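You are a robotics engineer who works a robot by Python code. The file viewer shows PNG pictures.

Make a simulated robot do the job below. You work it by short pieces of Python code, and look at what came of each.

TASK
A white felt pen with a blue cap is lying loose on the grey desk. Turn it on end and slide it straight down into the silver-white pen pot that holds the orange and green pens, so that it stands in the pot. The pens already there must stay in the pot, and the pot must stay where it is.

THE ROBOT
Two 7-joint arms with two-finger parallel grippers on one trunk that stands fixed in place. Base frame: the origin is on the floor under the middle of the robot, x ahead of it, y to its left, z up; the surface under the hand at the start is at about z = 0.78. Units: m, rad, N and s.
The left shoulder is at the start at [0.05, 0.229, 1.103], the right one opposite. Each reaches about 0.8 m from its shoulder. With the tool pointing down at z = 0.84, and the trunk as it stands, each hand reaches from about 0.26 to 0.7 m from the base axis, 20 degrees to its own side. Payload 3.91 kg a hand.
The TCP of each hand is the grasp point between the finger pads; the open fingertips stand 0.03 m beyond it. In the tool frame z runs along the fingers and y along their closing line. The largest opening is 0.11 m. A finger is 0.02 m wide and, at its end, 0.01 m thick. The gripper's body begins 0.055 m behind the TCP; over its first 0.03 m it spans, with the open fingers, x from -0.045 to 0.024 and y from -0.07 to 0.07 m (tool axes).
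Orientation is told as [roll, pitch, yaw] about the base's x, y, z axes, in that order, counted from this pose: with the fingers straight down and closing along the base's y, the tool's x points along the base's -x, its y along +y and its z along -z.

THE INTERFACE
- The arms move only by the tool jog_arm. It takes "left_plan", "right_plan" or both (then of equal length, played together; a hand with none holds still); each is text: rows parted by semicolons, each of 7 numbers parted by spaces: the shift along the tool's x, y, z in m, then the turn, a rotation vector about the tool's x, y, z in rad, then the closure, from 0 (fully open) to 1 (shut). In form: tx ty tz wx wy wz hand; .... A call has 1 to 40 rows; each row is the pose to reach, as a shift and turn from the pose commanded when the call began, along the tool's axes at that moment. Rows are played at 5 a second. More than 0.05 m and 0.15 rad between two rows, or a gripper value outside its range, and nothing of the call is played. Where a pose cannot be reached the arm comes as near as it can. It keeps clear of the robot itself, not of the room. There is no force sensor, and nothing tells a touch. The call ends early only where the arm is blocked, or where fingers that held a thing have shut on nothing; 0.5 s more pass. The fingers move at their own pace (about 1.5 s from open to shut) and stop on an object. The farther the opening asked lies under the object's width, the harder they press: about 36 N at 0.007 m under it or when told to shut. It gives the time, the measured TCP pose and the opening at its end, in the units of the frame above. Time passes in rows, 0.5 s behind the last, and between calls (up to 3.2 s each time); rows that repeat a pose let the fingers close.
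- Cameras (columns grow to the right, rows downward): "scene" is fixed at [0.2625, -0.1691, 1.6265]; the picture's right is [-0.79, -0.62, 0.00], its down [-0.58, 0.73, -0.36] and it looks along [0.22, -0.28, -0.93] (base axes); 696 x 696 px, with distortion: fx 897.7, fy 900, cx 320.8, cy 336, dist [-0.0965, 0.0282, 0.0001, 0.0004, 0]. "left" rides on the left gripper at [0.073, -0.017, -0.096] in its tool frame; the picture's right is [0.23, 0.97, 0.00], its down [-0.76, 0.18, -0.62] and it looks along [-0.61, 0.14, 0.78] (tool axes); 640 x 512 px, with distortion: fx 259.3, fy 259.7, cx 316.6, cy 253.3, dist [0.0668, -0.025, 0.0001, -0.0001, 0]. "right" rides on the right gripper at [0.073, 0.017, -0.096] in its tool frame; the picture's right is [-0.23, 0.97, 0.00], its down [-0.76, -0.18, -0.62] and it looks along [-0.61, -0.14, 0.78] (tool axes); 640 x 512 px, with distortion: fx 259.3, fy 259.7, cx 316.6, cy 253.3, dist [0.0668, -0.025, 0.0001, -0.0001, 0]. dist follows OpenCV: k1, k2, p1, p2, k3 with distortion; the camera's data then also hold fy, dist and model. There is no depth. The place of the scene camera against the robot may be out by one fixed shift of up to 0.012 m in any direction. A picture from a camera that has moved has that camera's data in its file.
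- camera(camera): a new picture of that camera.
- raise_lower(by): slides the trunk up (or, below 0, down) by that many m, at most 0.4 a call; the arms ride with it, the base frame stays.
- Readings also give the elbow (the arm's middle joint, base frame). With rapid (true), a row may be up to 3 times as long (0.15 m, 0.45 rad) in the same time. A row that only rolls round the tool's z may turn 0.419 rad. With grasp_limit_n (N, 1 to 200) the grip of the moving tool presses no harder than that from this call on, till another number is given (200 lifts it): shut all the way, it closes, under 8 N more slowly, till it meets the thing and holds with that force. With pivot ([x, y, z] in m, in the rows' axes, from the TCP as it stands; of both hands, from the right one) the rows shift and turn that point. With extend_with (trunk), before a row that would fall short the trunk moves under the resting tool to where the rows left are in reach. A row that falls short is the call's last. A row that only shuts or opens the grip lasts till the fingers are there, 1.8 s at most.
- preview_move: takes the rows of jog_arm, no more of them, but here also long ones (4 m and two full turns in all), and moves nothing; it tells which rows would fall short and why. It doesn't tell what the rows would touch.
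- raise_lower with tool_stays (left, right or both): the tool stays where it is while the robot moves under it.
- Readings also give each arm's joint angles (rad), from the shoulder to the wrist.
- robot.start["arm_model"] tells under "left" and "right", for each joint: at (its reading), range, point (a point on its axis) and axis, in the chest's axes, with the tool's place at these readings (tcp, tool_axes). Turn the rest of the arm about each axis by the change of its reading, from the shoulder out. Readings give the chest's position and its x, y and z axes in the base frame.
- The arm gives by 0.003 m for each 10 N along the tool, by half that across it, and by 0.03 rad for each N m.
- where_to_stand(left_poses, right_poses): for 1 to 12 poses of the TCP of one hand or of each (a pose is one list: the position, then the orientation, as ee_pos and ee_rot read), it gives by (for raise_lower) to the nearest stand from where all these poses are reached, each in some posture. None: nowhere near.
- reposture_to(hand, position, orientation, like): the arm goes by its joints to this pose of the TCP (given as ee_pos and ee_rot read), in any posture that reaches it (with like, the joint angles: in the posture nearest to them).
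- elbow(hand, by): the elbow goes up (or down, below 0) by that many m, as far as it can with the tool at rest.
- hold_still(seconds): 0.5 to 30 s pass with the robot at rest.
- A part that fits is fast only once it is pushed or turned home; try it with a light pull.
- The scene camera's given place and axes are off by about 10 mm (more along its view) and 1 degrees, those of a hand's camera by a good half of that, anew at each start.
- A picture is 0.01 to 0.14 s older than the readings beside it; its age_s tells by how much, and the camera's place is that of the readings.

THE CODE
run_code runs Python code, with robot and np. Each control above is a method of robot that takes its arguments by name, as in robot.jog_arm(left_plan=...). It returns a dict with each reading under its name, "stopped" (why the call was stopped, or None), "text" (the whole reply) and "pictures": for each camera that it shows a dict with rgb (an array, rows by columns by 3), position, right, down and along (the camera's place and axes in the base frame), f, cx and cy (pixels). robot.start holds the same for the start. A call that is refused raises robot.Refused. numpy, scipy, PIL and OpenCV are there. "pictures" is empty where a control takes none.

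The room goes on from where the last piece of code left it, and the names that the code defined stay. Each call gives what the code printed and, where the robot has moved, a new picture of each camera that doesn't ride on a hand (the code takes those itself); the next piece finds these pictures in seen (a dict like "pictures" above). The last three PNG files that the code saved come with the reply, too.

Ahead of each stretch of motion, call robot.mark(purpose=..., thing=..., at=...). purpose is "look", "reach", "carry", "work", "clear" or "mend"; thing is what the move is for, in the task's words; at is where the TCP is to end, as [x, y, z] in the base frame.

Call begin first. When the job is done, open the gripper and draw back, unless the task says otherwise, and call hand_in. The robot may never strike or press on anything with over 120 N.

Request:
begin()

```text
The code runs in /workdir/runs/start0.
clock: 0.0
left_ee_pos: [0.4145, -0.0298, 1.0794]
left_ee_rot: [0.0, 0.0, 0.001]
left_width: 0.1101
left_joint angles: [1.667, 0.08, -1.145, 1.478, 1.634, -2.011, 1.433]
left_elbow: [0.3572, 0.2349, 1.1409]
right_ee_pos: [0.2964, -0.3612, 1.0023]
right_ee_rot: [0.0, 0.0, 0.0]
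right_width: 0.11
right_joint angles: [-0.021, 1.58, 0.365, 2.269, -1.337, 1.826, -2.412]
right_elbow: [0.0689, -0.5377, 1.1131]
trunk travel left (down, up): [-0.323, 0.18]
chest position: [-0.0003, -0.0003, 1.1028]
chest axes: [[1.0, 0.0, 0.0], [0.0, 1.0, 0.0], [0.0, 0.0, 1.0]]
at 0 s; pictures: scene
```

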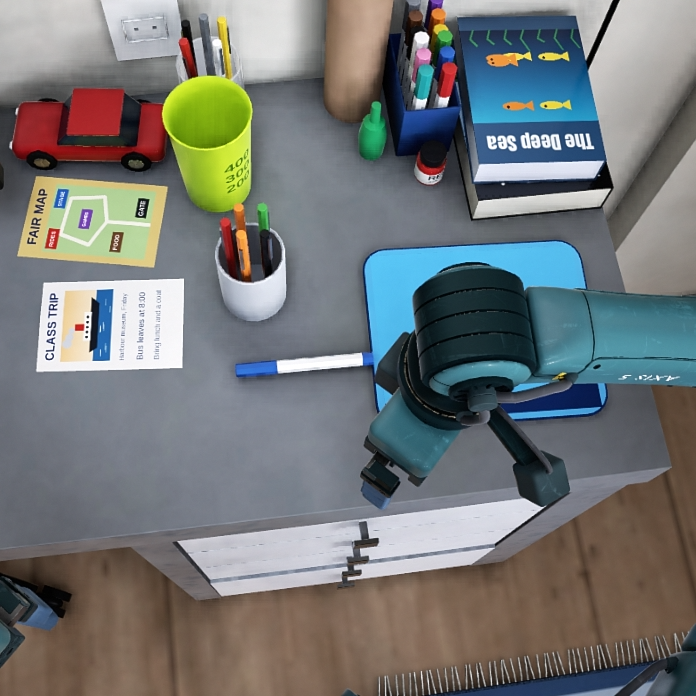

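```python
from PIL import Image
import cv2, json
print(robot.start.keys())
print(robot.start['text'])
print(robot.start['arm_model'])
P={}
for c in ['scene','left','right']:
    r=robot.camera(camera=c)
    p=r['pictures'][c]; P[c]=p
    print(c,{k:v for k,v in p.items() if k!='rgb'})
    im=Image.fromarray(p['rgb']); im.resize((im.width*2,im.height*2),Image.LANCZOS).save(c+'.png')
```

```text
dict_keys(['stopped', 'text', 'clock', 'left_ee_pos', 'left_ee_rot', 'left_width', 'left_joint angles', 'left_elbow', 'right_ee_pos', 'right_ee_rot', 'right_width', 'right_joint angles', 'right_elbow', 'trunk travel left (down, up)', 'chest position', 'chest axes', 'pictures', 'arm_model'])
clock: 0.0
left_ee_pos: [0.4145, -0.0298, 1.0794]
left_ee_rot: [0.0, 0.0, 0.001]
left_width: 0.1101
left_joint angles: [1.667, 0.08, -1.145, 1.478, 1.634, -2.011, 1.433]
left_elbow: [0.3572, 0.2349, 1.1409]
right_ee_pos: [0.2964, -0.3612, 1.0023]
right_ee_rot: [0.0, 0.0, 0.0]
right_width: 0.11
right_joint angles: [-0.021, 1.58, 0.365, 2.269, -1.337, 1.826, -2.412]
right_elbow: [0.0689, -0.5377, 1.1131]
trunk travel left (down, up): [-0.323, 0.18]
chest position: [-0.0003, -0.0003, 1.1028]
chest axes: [[1.0, 0.0, 0.0], [0.0, 1.0, 0.0], [0.0, 0.0, 1.0]]
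{'left': {'at': [1.66592, 0.08081, -1.14494, 1.47864, 1.63276, -2.0101, 1.43274], 'range': [[-1.15192, 2.96706], [-0.40143, 2.56563], [-2.56563, 2.56563], [0.03491, 2.51327], [-2.86234, 2.86234], [-2.00713, 2.00713], [-3.00197, 3.00197]], 'point': [[0.05, 0.1646, 0.0], [0.05, 0.229, 0.0], [0.1423, 0.2365, 0.0088], [0.3583, 0.2359, 0.0377], [0.39, 0.1531, 0.0797], [0.4155, -0.0298, 0.1664], [0.4155, -0.0298, 0.1114]], 'axis': [[0.0, -1.0, 0.0], [-0.0951, 0.0, 0.9955], [-0.9922, -0.0808, -0.0947], [0.1198, -0.4117, -0.9034], [-0.1252, 0.8964, -0.4251], [-0.9904, -0.1382, 0.0003], [0.0003, -0.0001, 1.0]], 'slides': [False, False, False, False, False, False, False], 'tcp': [0.4155, -0.0297, -0.0236], 'tool_axes': [[-1.0, -0.0006, 0.0003], [-0.0006, 1.0, 0.0001], [-0.0003, 0.0001, -1.0]]}, 'right': {'at': [-0.02077, 1.58022, 0.36425, 2.26893, -1.33745, 1.82544, -2.41187], 'range': [[-1.15192, 2.96706], [-0.40143, 2.56563], [-2.56563, 2.56563], [0.03491, 2.51327], [-2.86234, 2.86234], [-2.00713, 2.00713], [-3.00197, 3.00197]], 'point': [[0.05, -0.1646, 0.0], [0.05, -0.229, 0.0], [0.05, -0.322, 0.0009], [0.0689, -0.5389, 0.0097], [0.1502, -0.4922, 0.0383], [0.2973, -0.3606, 0.0897], [0.2973, -0.3606, 0.0347]], 'axis': [[0.0, -1.0, 0.0], [-0.9998, 0.0, 0.0207], [0.0002, -1.0, 0.0094], [-0.3369, 0.0088, 0.9415], [0.7211, 0.6454, 0.252], [-0.6669, 0.7451, 0.0001], [0.0, 0.0001, -1.0]], 'slides': [False, False, False, False, False, False, False], 'tcp': [0.2973, -0.3606, -0.1003], 'tool_axes': [[-1.0, -0.0004, 0.0], [-0.0004, 1.0, 0.0001], [0.0, 0.0001, -1.0]]}}
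scene {'position': array([ 0.2625, -0.1691,  1.6265]), 'right': array([-0.7855, -0.6188,  0.    ]), 'down': array([-0.578 ,  0.7338, -0.357 ]), 'along': array([ 0.2209, -0.2804, -0.9341]), 'f': 897.7, 'cx': 320.8, 'cy': 336.0, 'fy': 900.0, 'dist': array([-0.0965,  0.0282,  0.0001,  0.0004,  0.    ]), 'model': 'radial', 'age_s': 0.097}
left {'position': array([ 0.3422, -0.048 ,  1.1756]), 'right': array([-2.261e-01,  9.741e-01,  1.000e-04]), 'down': array([0.7621, 0.1768, 0.6229]), 'along': array([ 0.6068,  0.1409, -0.7823]), 'f': 259.3, 'cx': 316.6, 'cy': 253.3, 'fy': 259.7, 'dist': array([ 0.0668, -0.025 ,  0.0001, -0.0001,  0.    ]), 'model': 'radial', 'age_s': 0.084}
right {'position': array([ 0.2239, -0.3439,  1.0973]), 'right': array([2.267e-01, 9.739e-01, 6.000e-04]), 'down': array([ 0.7618, -0.1776,  0.623 ]), 'along': array([ 0.6069, -0.1408, -0.7822]), 'f': 259.3, 'cx': 316.6, 'cy': 253.3, 'fy': 259.7, 'dist': array([ 0.0668, -0.025 ,  0.0001, -0.0001,  0.    ]), 'model': 'radial', 'age_s': 0.089}
at 0 s; pictures: scene.png, left.png, right.png
```

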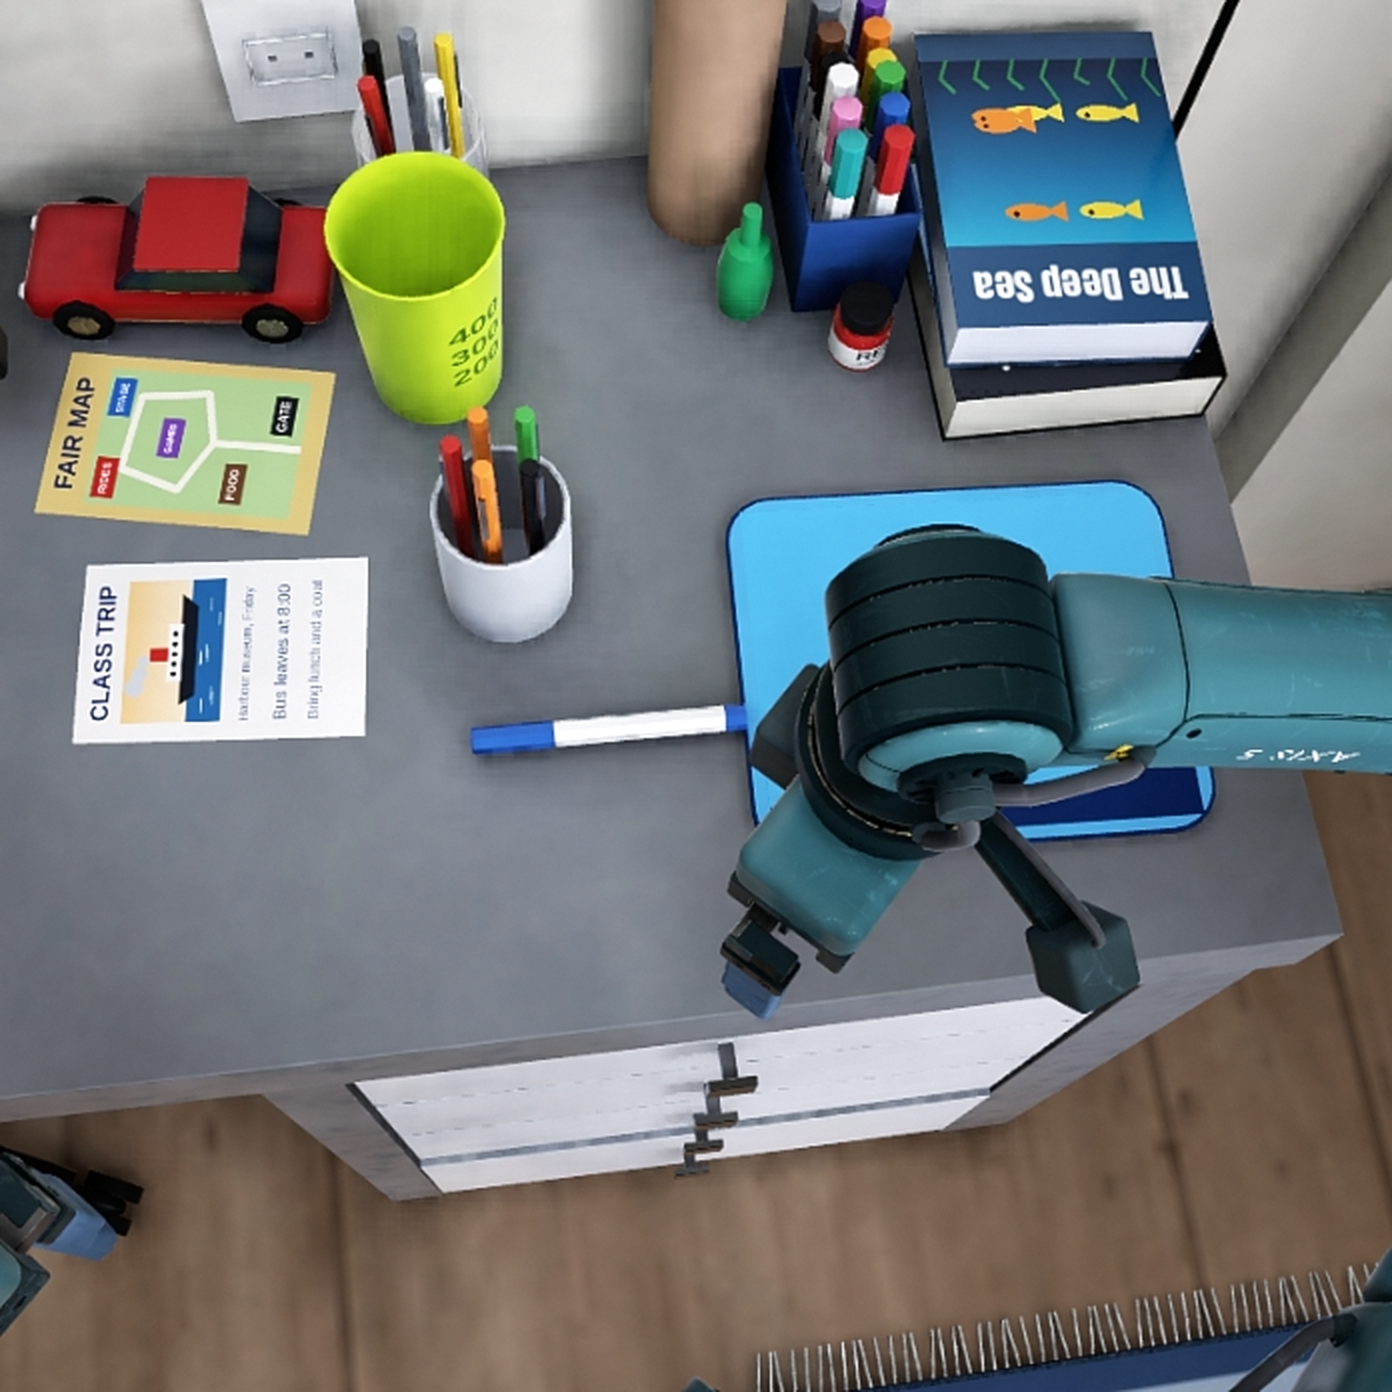

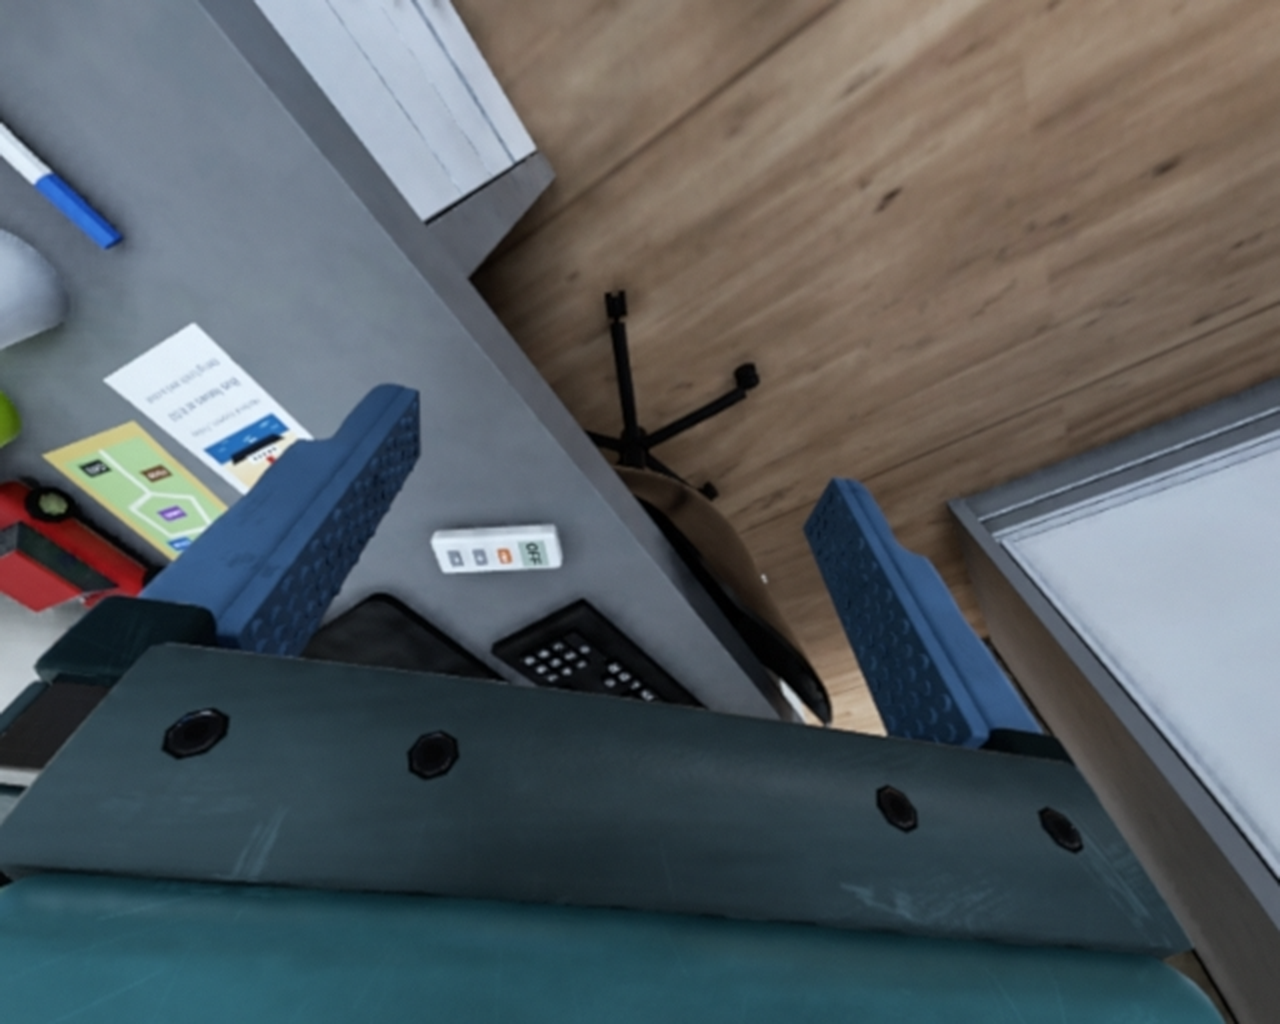

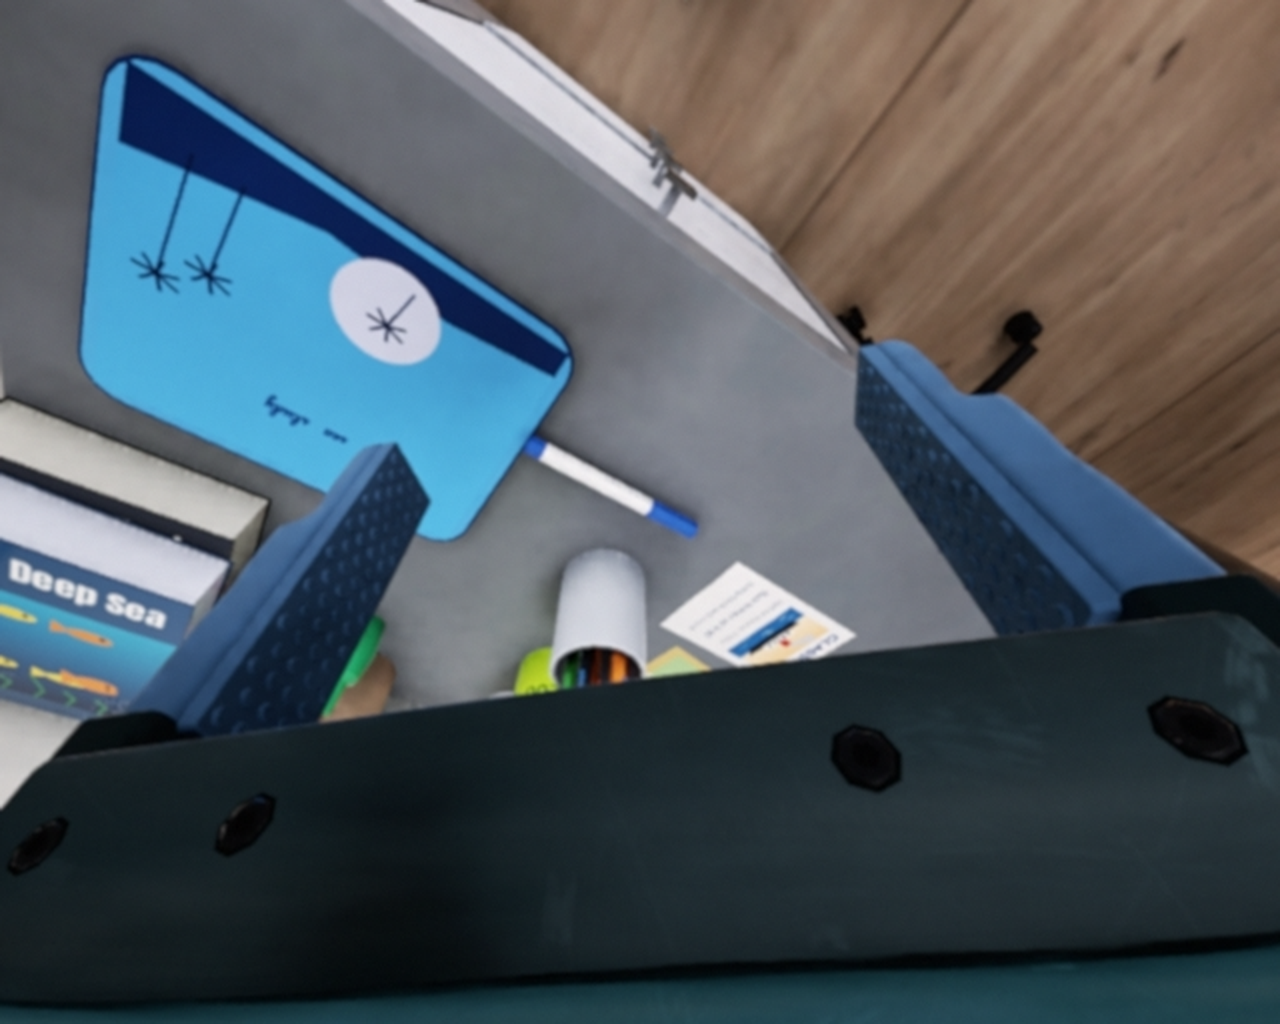

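```python
from scipy.spatial.transform import Rotation as Rot
def K(p): return np.array([[p['f'],0,p['cx']],[0,p['fy'],p['cy']],[0,0,1.]])
def ray(p,u,v):
    x,y=cv2.undistortPointsIter(np.array([[[u,v]]],float),K(p),np.array(p['dist']),None,None,(3,100,1e-9))[0,0]
    d=x*p['right']+y*p['down']+p['along']; return np.array(p['position']),d/np.linalg.norm(d)
def onz(p,u,v,z):
    o,d=ray(p,u,v); return o+d*(z-o[2])/d[2]
def proj(p,X):
    X=np.atleast_2d(X)-p['position']; C=np.stack([X@p['right'],X@p['down'],X@p['along']],1)
    return cv2.projectPoints(C,np.zeros(3),np.zeros(3),K(p),np.array(p['dist']))[0][:,0]
def tri(*obs):
    A=np.zeros((3,3));b=np.zeros(3);R=[]
    for p,u,v in obs:
        o,d=ray(p,u,v);M=np.eye(3)-np.outer(d,d);A+=M;b+=M@o;R.append((o,M))
    X=np.linalg.solve(A,b); return X,[np.linalg.norm(M@(X-o)) for o,M in R]
def crop(p,x0,y0,x1,y1,s,name,grid=10):
    im=cv2.resize(np.ascontiguousarray(p['rgb'][y0:y1,x0:x1]),None,fx=s,fy=s,interpolation=cv2.INTER_CUBIC)
    for x in range((x0//grid+1)*grid,x1,grid):
        X=int((x-x0+.5)*s); cv2.line(im,(X,0),(X,8),(255,255,0),1); 
        if x%(2*grid)==0: cv2.putText(im,str(x),(X-14,22),0,0.45,(255,255,0),1)
    for y in range((y0//grid+1)*grid,y1,grid):
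        Y=int((y-y0+.5)*s); cv2.line(im,(0,Y),(8,Y),(255,255,0),1); 
        if y%(2*grid)==0: cv2.putText(im,str(y),(10,Y+5),0,0.45,(255,255,0),1)
    Image.fromarray(im).save(name)
crop(P['scene'],200,190,390,390,6,'a.png')
crop(P['right'],240,190,380,360,7,'b.png')
crop(P['left'],0,40,140,240,6,'c.png')
```

```text
at 0 s; pictures: a.png, b.png, c.png
```

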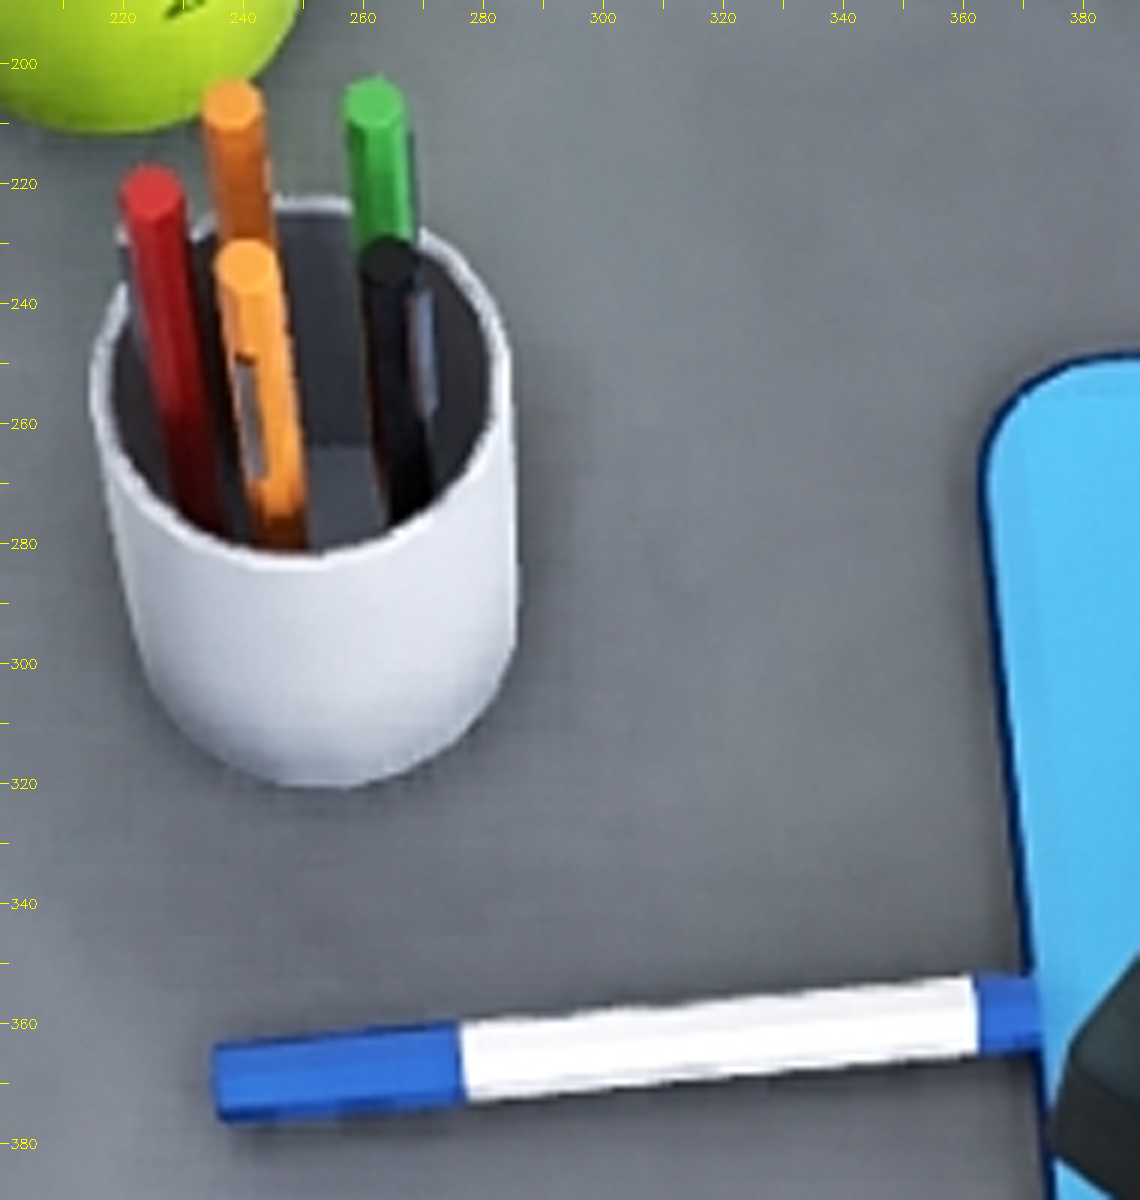

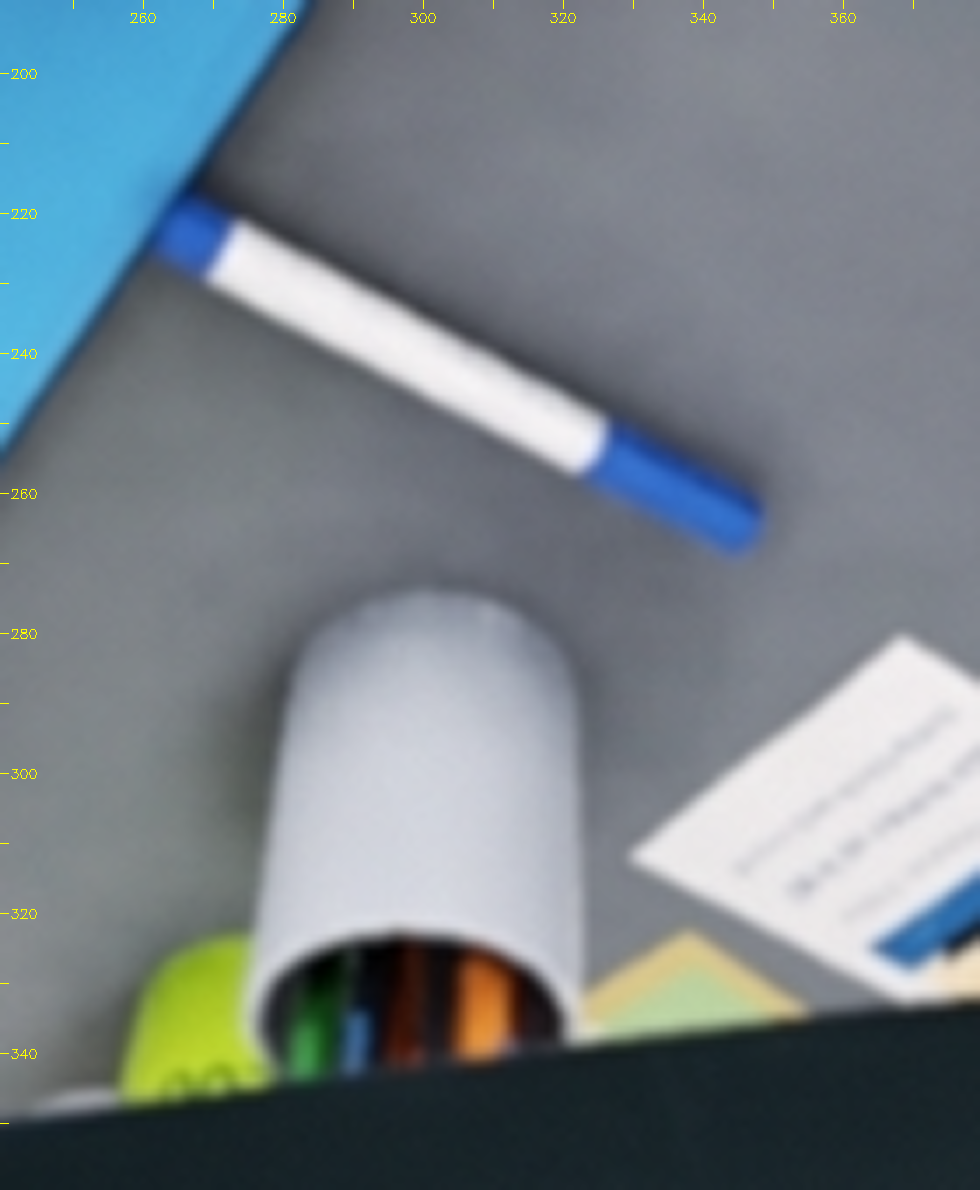

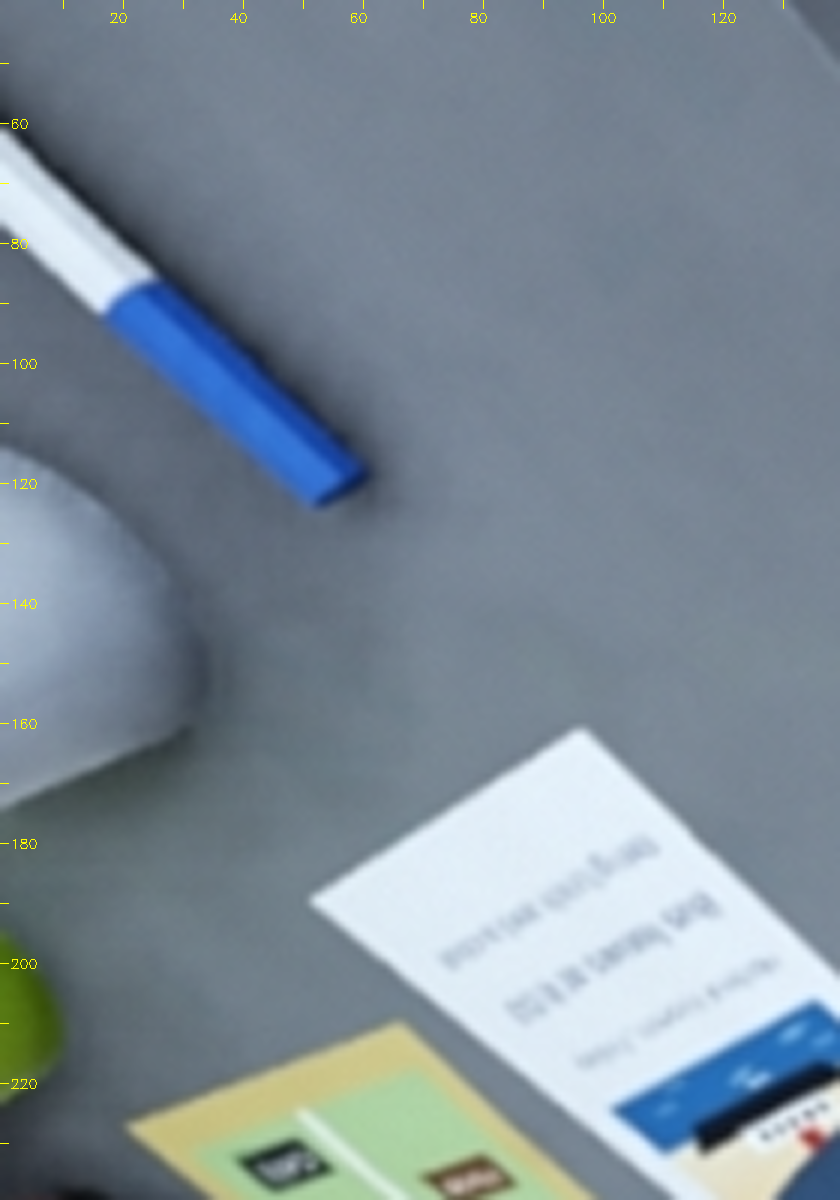

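```python
np.set_printoptions(precision=4,suppress=True)
S,L,R=P['scene'],P['left'],P['right']
pts={'capend':[(S,235.3,369.7),(R,347,265),(L,56.5,121)],
'capjoin':[(S,276.7,366.3),(R,324.8,253.5),(L,21,88.5)],
'tailjoin':[(S,362.3,358.5),(R,271.3,225.3)],
'tail':[(S,373,358),(R,264,221.5)],
'card1':[(S,182.5,367.5),(R,368.5,280),(L,96.5,160.5)],
'card2':[(S,183.7,278.5),(R,329.2,311.8),(L,51,189.5)],
'map1':[(S,154,267),(R,338,322.5),(L,66.5,209.3)],
'card3':[(S,36.5,371.5),(R,428,317.5)],
'map2':[(S,167.5,186),(L,20.5,227)],
}
for k,o in pts.items():
    X,e=tri(*o); print(k,X,np.array(e))
    if len(o)==3: print('    RL',tri(o[1],o[2])[0],'SL',tri(o[0],o[2])[0],'SR',tri(o[0],o[1])[0])
    print('    onz',[onz(*a,0.786 if k[:3] in('cap','tai') else .78)[:2] for a in o])
```

```text
capend [ 0.5009 -0.3518  0.7909] [0.0121 0.0077 0.0064]
    RL [ 0.5006 -0.3593  0.7886] SL [ 0.492 -0.334  0.823] SR [ 0.5138 -0.3523  0.766 ]
    onz [array([ 0.5057, -0.3411]), array([ 0.4996, -0.3582]), array([ 0.5043, -0.364 ])]
capjoin [ 0.4699 -0.38    0.7923] [0.0128 0.0087 0.0062]
    RL [ 0.4697 -0.3888  0.7887] SL [ 0.4633 -0.3604  0.8238] SR [ 0.4835 -0.3829  0.7631]
    onz [array([ 0.4757, -0.3692]), array([ 0.4687, -0.3878]), array([ 0.4731, -0.3938])]
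tailjoin [ 0.4196 -0.45    0.7535] [0.0113 0.0113]
    onz [array([ 0.4141, -0.4282]), array([ 0.4019, -0.4507])]
tail [ 0.4104 -0.4574  0.7548] [0.0119 0.0119]
    onz [array([ 0.4061, -0.4352]), array([ 0.3937, -0.4585])]
card1 [ 0.5478 -0.3222  0.7835] [0.0114 0.0071 0.0064]
    RL [ 0.5489 -0.3294  0.7811] SL [ 0.5354 -0.3059  0.8166] SR [ 0.5585 -0.321   0.7642]
    onz [array([ 0.5504, -0.3113]), array([ 0.5465, -0.3283]), array([ 0.5522, -0.3325])]
card2 [ 0.6097 -0.3984  0.7873] [0.0148 0.0108 0.006 ]
    RL [ 0.6164 -0.4109  0.7801] SL [ 0.5941 -0.376   0.8199] SR [ 0.6193 -0.3996  0.7716]
    onz [array([ 0.6139, -0.3852]), array([ 0.6136, -0.4098]), array([ 0.6186, -0.4132])]
map1 [ 0.643  -0.3884  0.7876] [0.0141 0.0102 0.0053]
    RL [ 0.6497 -0.3998  0.7812] SL [ 0.6266 -0.368   0.8175] SR [ 0.6519 -0.3889  0.7745]
    onz [array([ 0.6471, -0.3759]), array([ 0.6495, -0.3994]), array([ 0.652 , -0.4022])]
card3 [ 0.6675 -0.223   0.7791] [0.007 0.007]
    onz [array([ 0.6635, -0.2166]), array([ 0.6713, -0.2289])]
map2 [ 0.676  -0.4447  0.8199] [0.0042 0.0042]
    onz [array([ 0.7008, -0.4568]), array([ 0.7083, -0.4898])]
at 0 s; pictures: none, as the robot has not moved
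```

```python
R0=np.diag([-1.,1,-1])
def rotm(rpy): return Rot.from_euler('xyz',rpy).as_matrix()@R0
def rpy(M): return Rot.from_matrix(M@R0.T).as_euler('xyz')
st=robot.start
T0=np.array(st['right_ee_pos']);M0=rotm(st['right_ee_rot'])
print('cam in tool',M0.T@(R['position']-T0),M0.T@R['right'],M0.T@R['down'],M0.T@R['along'])
for y in(-.055,.055):
    for x in(.01,-.01):
        print(x,y,proj(R,T0+M0@[x,y,.03]))
def ony(p,T,M,u,v,y):
    o,d=ray(p,u,v);o=M.T@(o-T);d=M.T@d;return o+d*(y-o[1])/d[1]
for u,v,y in[(197,221.5,-.055),(214.3,249.3,-.055),(429.8,173.3,.055),(427.8,212,.055),(160,360,-.055),(93,365,-.055),(499,316,.055),(548,310,.055)]:
    print(u,v,ony(R,T0,M0,u,v,y))
crop(R,150,200,240,290,10,'a.png');crop(R,400,150,490,240,10,'b.png')
crop(S,340,240,600,530,4,'c.png')
# pot in the scene camera's own frame
for z in(.86,.87,.88,.89):
    a=onz(S,214.5,254,z);b=onz(S,284.7,252,z);c=onz(S,250,222.3,z);d=onz(S,251,284.5,z)
    print(z,(a+b+c+d)/4,np.linalg.norm(a-b),np.linalg.norm(c-d),d)
print(onz(S,255,320.7,.78))
```

```text
cam in tool [ 0.0725  0.0173 -0.095 ] [-0.2267  0.9739 -0.0006] [-0.7618 -0.1776 -0.623 ] [-0.6069 -0.1408  0.7822]
0.01 -0.055 [[215.4626 221.971 ]]
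-0.01 -0.055 [[231.032  249.6852]]
0.01 0.055 [[419.0477 178.6683]]
-0.01 0.055 [[418.3593 213.3014]]
197 221.5 [ 0.0196 -0.055   0.0153]
214.3 249.3 [ 0.0019 -0.055   0.0154]
429.8 173.3 [0.0186 0.055  0.0154]
427.8 212 [-0.0009  0.055   0.0157]
160 360 [ 0.0007 -0.055  -0.0458]
93 365 [ 0.0206 -0.055  -0.0579]
499 316 [-0.0008  0.055  -0.0455]
548 310 [ 0.0175  0.055  -0.0578]
0.86 [ 0.5486 -0.4237  0.86  ] 0.06668486653305614 0.0655029668770926 [ 0.5269 -0.3992  0.86  ]
0.87 [ 0.5449 -0.4204  0.87  ] 0.06581487479746517 0.0646483945760216 [ 0.5234 -0.3962  0.87  ]
0.88 [ 0.5411 -0.4171  0.88  ] 0.06494488306187411 0.06379382227495062 [ 0.52   -0.3932  0.88  ]
0.89 [ 0.5374 -0.4138  0.89  ] 0.06407489132628297 0.06293924997387948 [ 0.5165 -0.3902  0.89  ]
[ 0.5255 -0.3949  0.78  ]
at 0 s; pictures: a.png, b.png, c.png
```

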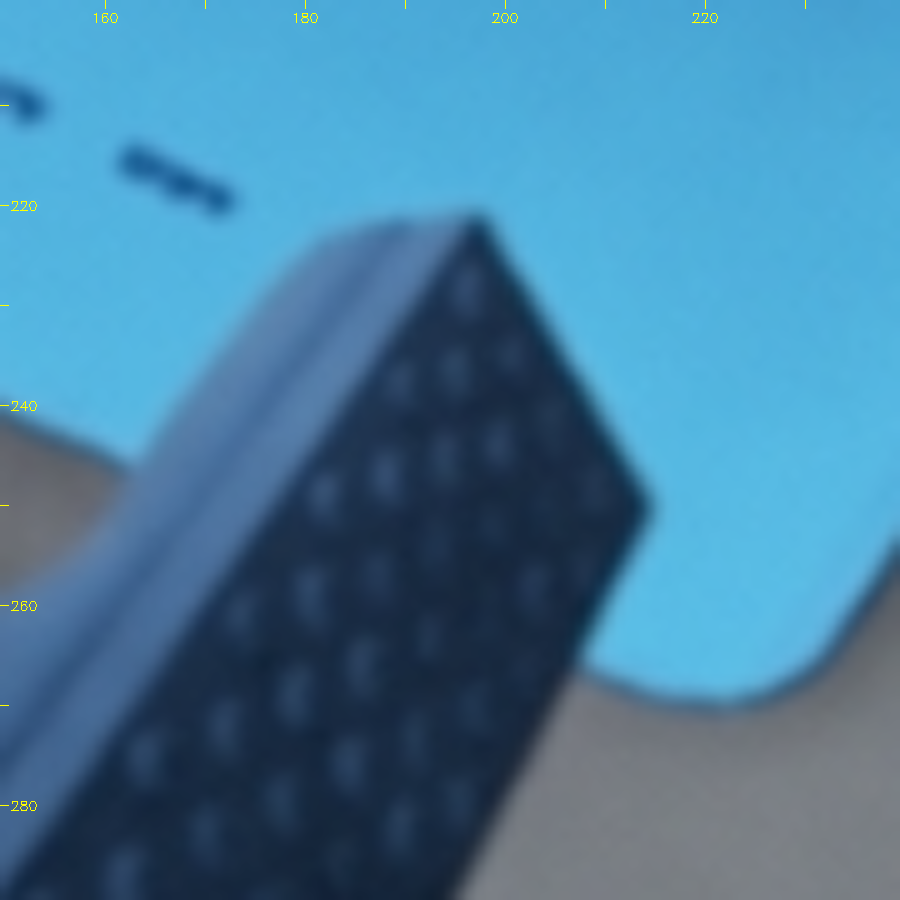

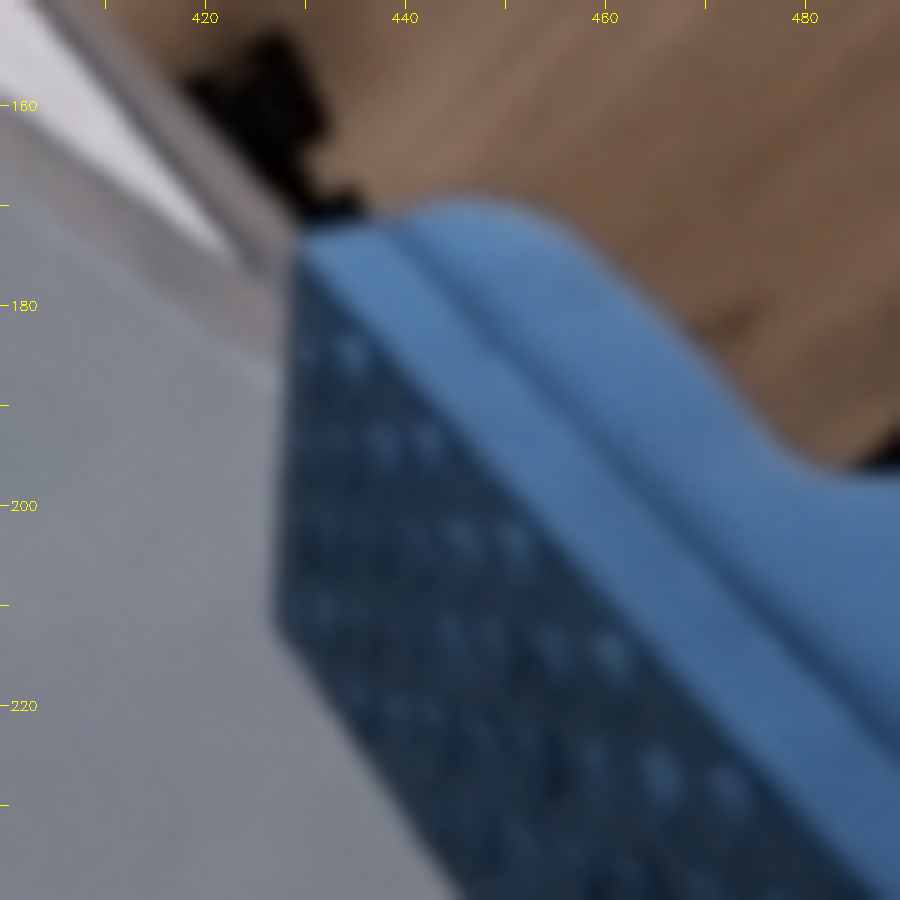

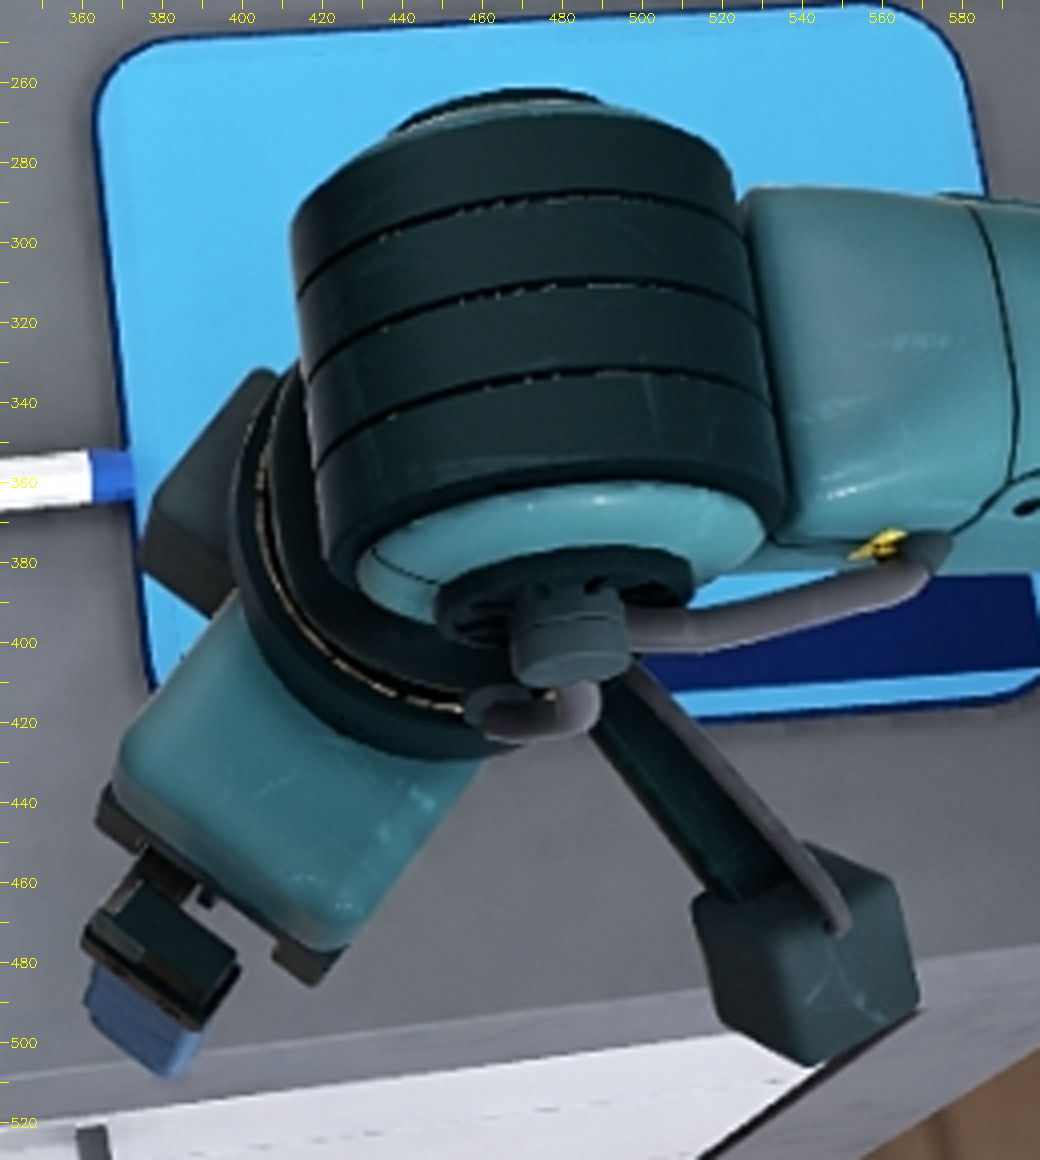

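```python
crop(L,170,170,450,290,4,'a.png')
crop(S,0,160,200,390,5,'b.png')
crop(R,20,10,300,290,4,'c.png')
```

```text
at 0 s; pictures: a.png, b.png, c.png
```

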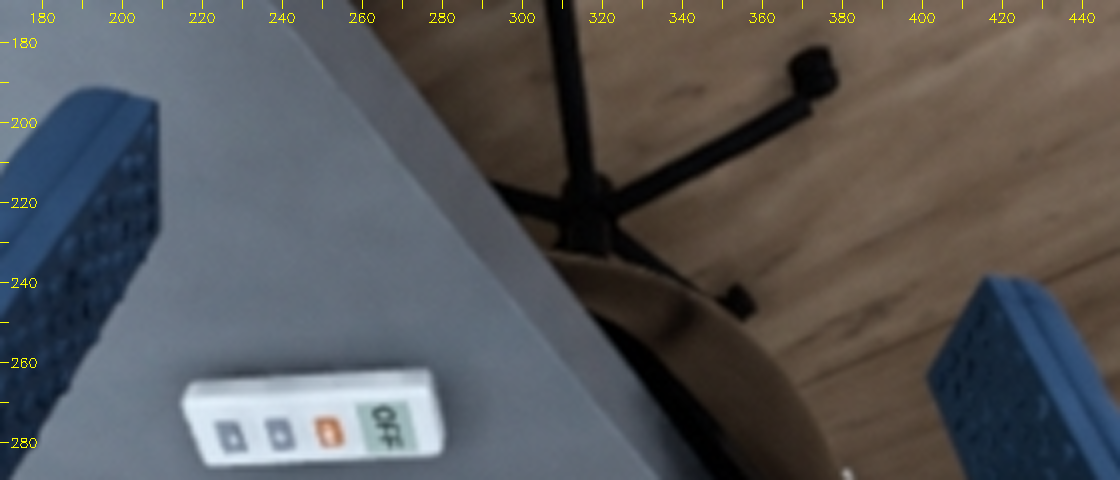

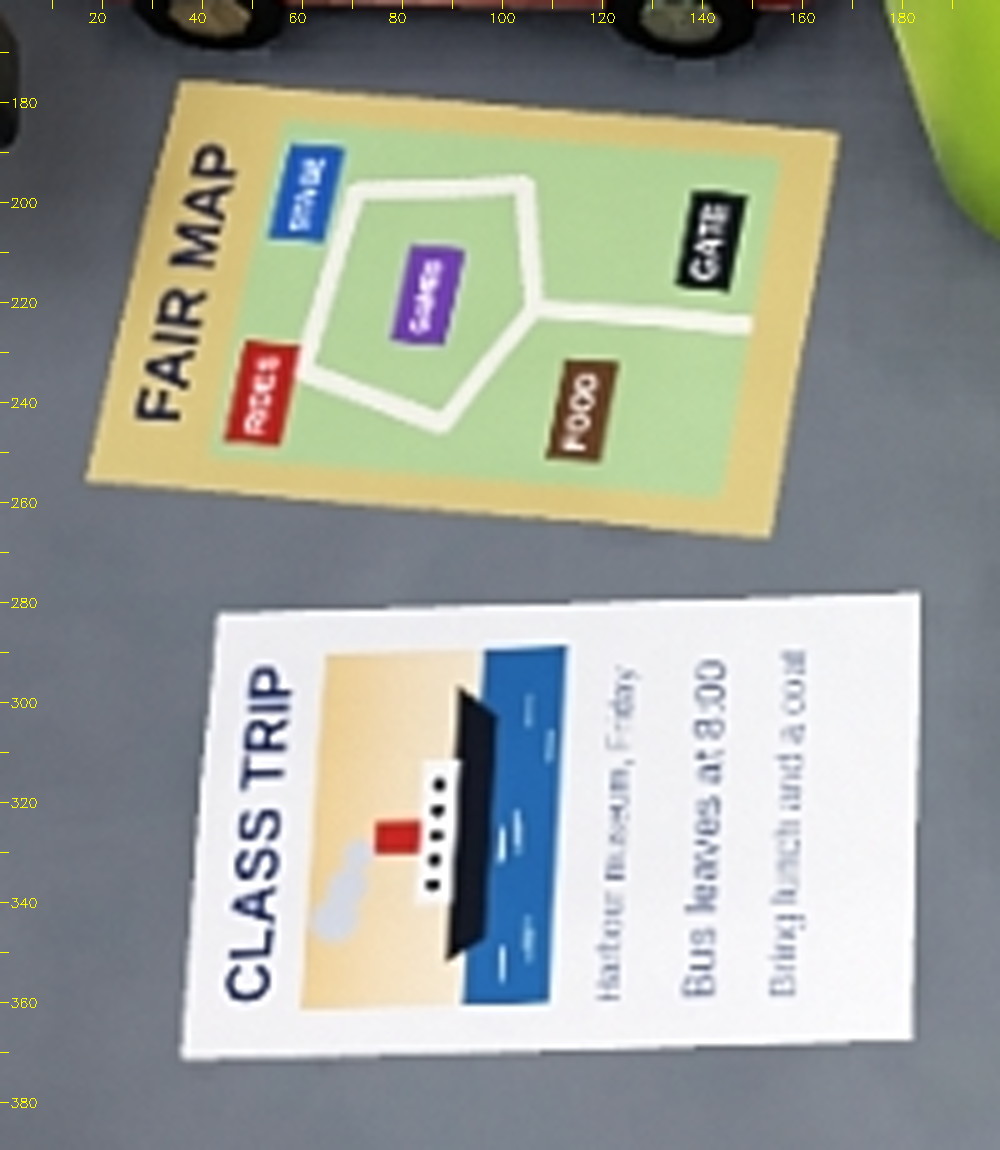

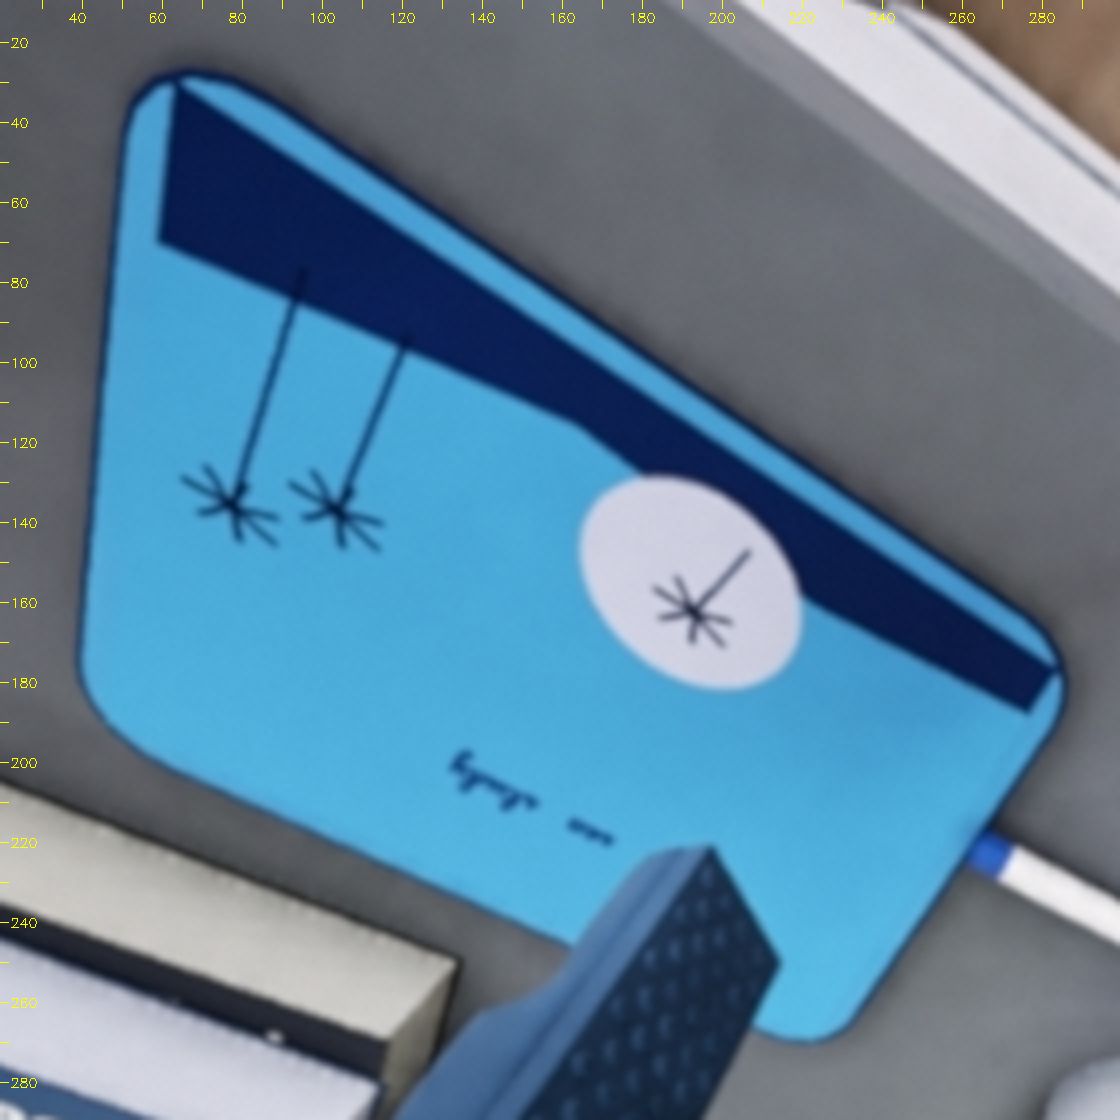

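```python
from scipy.optimize import least_squares
def corr(p,c):
    A=np.stack([p['right'],p['down'],p['along']],1); U,_,V=np.linalg.svd(A);A=U@V
    B=A@Rot.from_rotvec(c[3:]).as_matrix(); q=dict(p)
    q['position']=p['position']+A@c[:3];q['right'],q['down'],q['along']=B.T;return q
TL=np.array(st['left_ee_pos']);ML=rotm(st['left_ee_rot'])
views={'S':('s',S),'L':('l',L),'R':('r',R)}
known=[('R',T0+M0@[.01,-.055,.03],(197.6,221.0)),('R',T0+M0@[-.01,-.055,.03],(215,250.3)),('R',T0+M0@[.01,.055,.03],(428.7,173)),('R',T0+M0@[-.01,.055,.03],(426.7,212)),
('L',TL+ML@[.01,-.055,.03],(209,194.7)),('L',TL+ML@[-.01,-.055,.03],(209.5,227.5)),('L',TL+ML@[.01,.055,.03],(416.5,238.5)),('L',TL+ML@[-.01,.055,.03],(401,264))]
# name:(height above desk or None, sigma, obs)
feat={'capend':(.007,1.2,{'S':(235.3,369.7),'R':(347,265),'L':(56.5,121)}),
'capjoin':(.011,1.2,{'S':(276.5,365.3),'R':(325.3,254.5),'L':(20.5,88.3)}),
'tailjoin':(.011,1.2,{'S':(362.3,357.5),'R':(271.3,226)}),
'card1':(.0005,.5,{'S':(182.3,367.5),'R':(368.5,280),'L':(96.5,160.5)}),
'card2':(.0005,.5,{'S':(183.7,278),'R':(329.2,311.8),'L':(51,189.5)}),
'map1':(.0005,.5,{'S':(153.7,267.3),'R':(338,322.5),'L':(66.5,209.3)}),
'card3':(.0005,.6,{'S':(35.7,371.3),'R':(428,317.5)}),
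'map2':(.0005,.5,{'S':(167.5,186),'L':(20.3,227)}),
'sea1':(.0005,.6,{'S':(113.3,288.5),'R':(364,325),'L':(101.3,224.3)}),
'sea2':(.0005,.6,{'S':(109.5,360.3),'L':(135.5,206)}),
'gate':(.0005,.7,{'S':(141.7,207.8),'L':(47,233.5)}),
'games':(.0005,.8,{'S':(85,218.5),'L':(86,256.5)}),
'padc':(.003,1,{'S':(601,407),'R':(63.5,29.7)}),
'book':(0.001,1.2,{'S':(472.5,219.5),'R':(134.5,249.3)}),
'drawer':(None,1.5,{'S':(214,595.5),'L':(268,75.5)}),
'foot':(None,1.5,{'S':(196,600),'L':(277.5,88)}),
}
def BA(verbose=True):
    names=list(feat)
    X0=[tri(*[(views[v][1],*uv) for v,uv in feat[n][2].items()])[0] for n in names]
    x0=np.r_[np.zeros(18),.78,np.ravel(X0)]
    def un(x): return {'s':x[:6],'l':x[6:12],'r':x[12:18]}
    def f(x,show=False):
        c=un(x);V={k:corr(p,c[t]) for k,(t,p) in views.items()};res=[]
        res+=list(c['s']/[.012,.012,.02,.015,.015,.015])
        for t in 'lr':res+=list(c[t]/[.005,.005,.011,.009,.009,.009])
        res.append((x[18]-.78)/.006)
        for v,X,uv in known:
            e=proj(V[v],X)[0]-uv;res+=list(e/.8)
            if show:print('finger',v,e.round(1))
        for i,n in enumerate(names):
            X=x[19+3*i:22+3*i];h,s,o=feat[n]
            if h is not None:res.append((X[2]-x[18]-h)/(.0003 if h==.0005 else .0015))
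            E={}
            for v,uv in o.items():
                e=proj(V[v],X)[0]-uv;res+=list(e/s);E[v]=e.round(1).tolist()
            if show:print(n,X,E)
        return np.array(res)
    s=least_squares(f,x0,x_scale=.01,loss='soft_l1',f_scale=2)
    sd=np.sqrt(np.diag(np.linalg.inv(s.jac.T@s.jac)))
    if verbose:f(s.x,True)
    print(un(s.x),'desk',s.x[18],sd[18],'sd r',sd[12:18])
    return un(s.x),s.x[18],{n:s.x[19+3*i:22+3*i] for i,n in enumerate(names)}
C,zd,F=BA()
```

```text
finger R [-0.4 -0.7]
finger R [1.  1.2]
finger R [-0.1 -0.4]
finger R [-0.3  0.3]
finger L [ 0.  -0.6]
finger L [0.2 0.6]
finger L [ 0.1 -0.7]
finger L [-0.3  0.7]
capend [ 0.499  -0.3565  0.7837] {'S': [0.2, 0.3], 'R': [-0.6, 0.1], 'L': [0.2, 0.3]}
capjoin [ 0.4679 -0.3845  0.7873] {'S': [-0.3, 0.8], 'R': [-0.7, -0.3], 'L': [-0.5, 0.7]}
tailjoin [ 0.4043 -0.4455  0.7875] {'S': [-0.4, 0.3], 'R': [-0.6, -0.0]}
card1 [ 0.5459 -0.3262  0.7768] {'S': [-0.0, 0.2], 'R': [0.2, 0.3], 'L': [-0.2, -0.0]}
card2 [ 0.6115 -0.4042  0.7769] {'S': [0.1, -0.2], 'R': [0.3, 0.2], 'L': [0.1, -0.2]}
map1 [ 0.6453 -0.3937  0.7769] {'S': [0.1, 0.0], 'R': [0.3, -0.1], 'L': [-0.2, 0.3]}
card3 [ 0.6639 -0.2291  0.7769] {'S': [-0.1, -0.1], 'R': [0.0, -0.4]}
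map2 [ 0.7006 -0.4787  0.7769] {'S': [0.1, -0.1], 'L': [0.2, -0.1]}
sea1 [ 0.6631 -0.3477  0.7769] {'S': [-0.3, 0.3], 'R': [-0.5, -0.1], 'L': [-0.2, 0.1]}
sea2 [ 0.6111 -0.2857  0.7769] {'S': [0.0, -0.1], 'L': [0.2, -0.1]}
gate [ 0.7048 -0.4402  0.7769] {'S': [0.1, -0.1], 'L': [0.2, -0.1]}
games [ 0.746  -0.3914  0.7769] {'S': [0.0, -0.1], 'L': [0.1, -0.1]}
padc [ 0.1801 -0.5564  0.7795] {'S': [-0.0, -0.5], 'R': [0.2, -0.4]}
book [ 0.4063 -0.6543  0.7774] {'S': [-0.1, 0.1], 'R': [-0.1, 0.1]}
drawer [ 0.4533 -0.1745  0.1846] {'S': [0.4, 0.4], 'L': [-0.4, 1.0]}
foot [ 0.4888 -0.1505  0.0767] {'S': [-0.2, -0.2], 'L': [0.2, -0.5]}
{'s': array([ 0.0051, -0.0023, -0.0265,  0.0059,  0.0136,  0.0047]), 'l': array([ 0.0015, -0.009 ,  0.0038,  0.0022,  0.0065, -0.0073]), 'r': array([ 0.0018, -0.0017,  0.0163, -0.0011,  0.0055, -0.007 ])} desk 0.7763965218448016 0.002746542436020575 sd r [0.0009 0.0007 0.0005 0.0048 0.0058 0.0033]
at 0 s; pictures: none, as the robot has not moved
```

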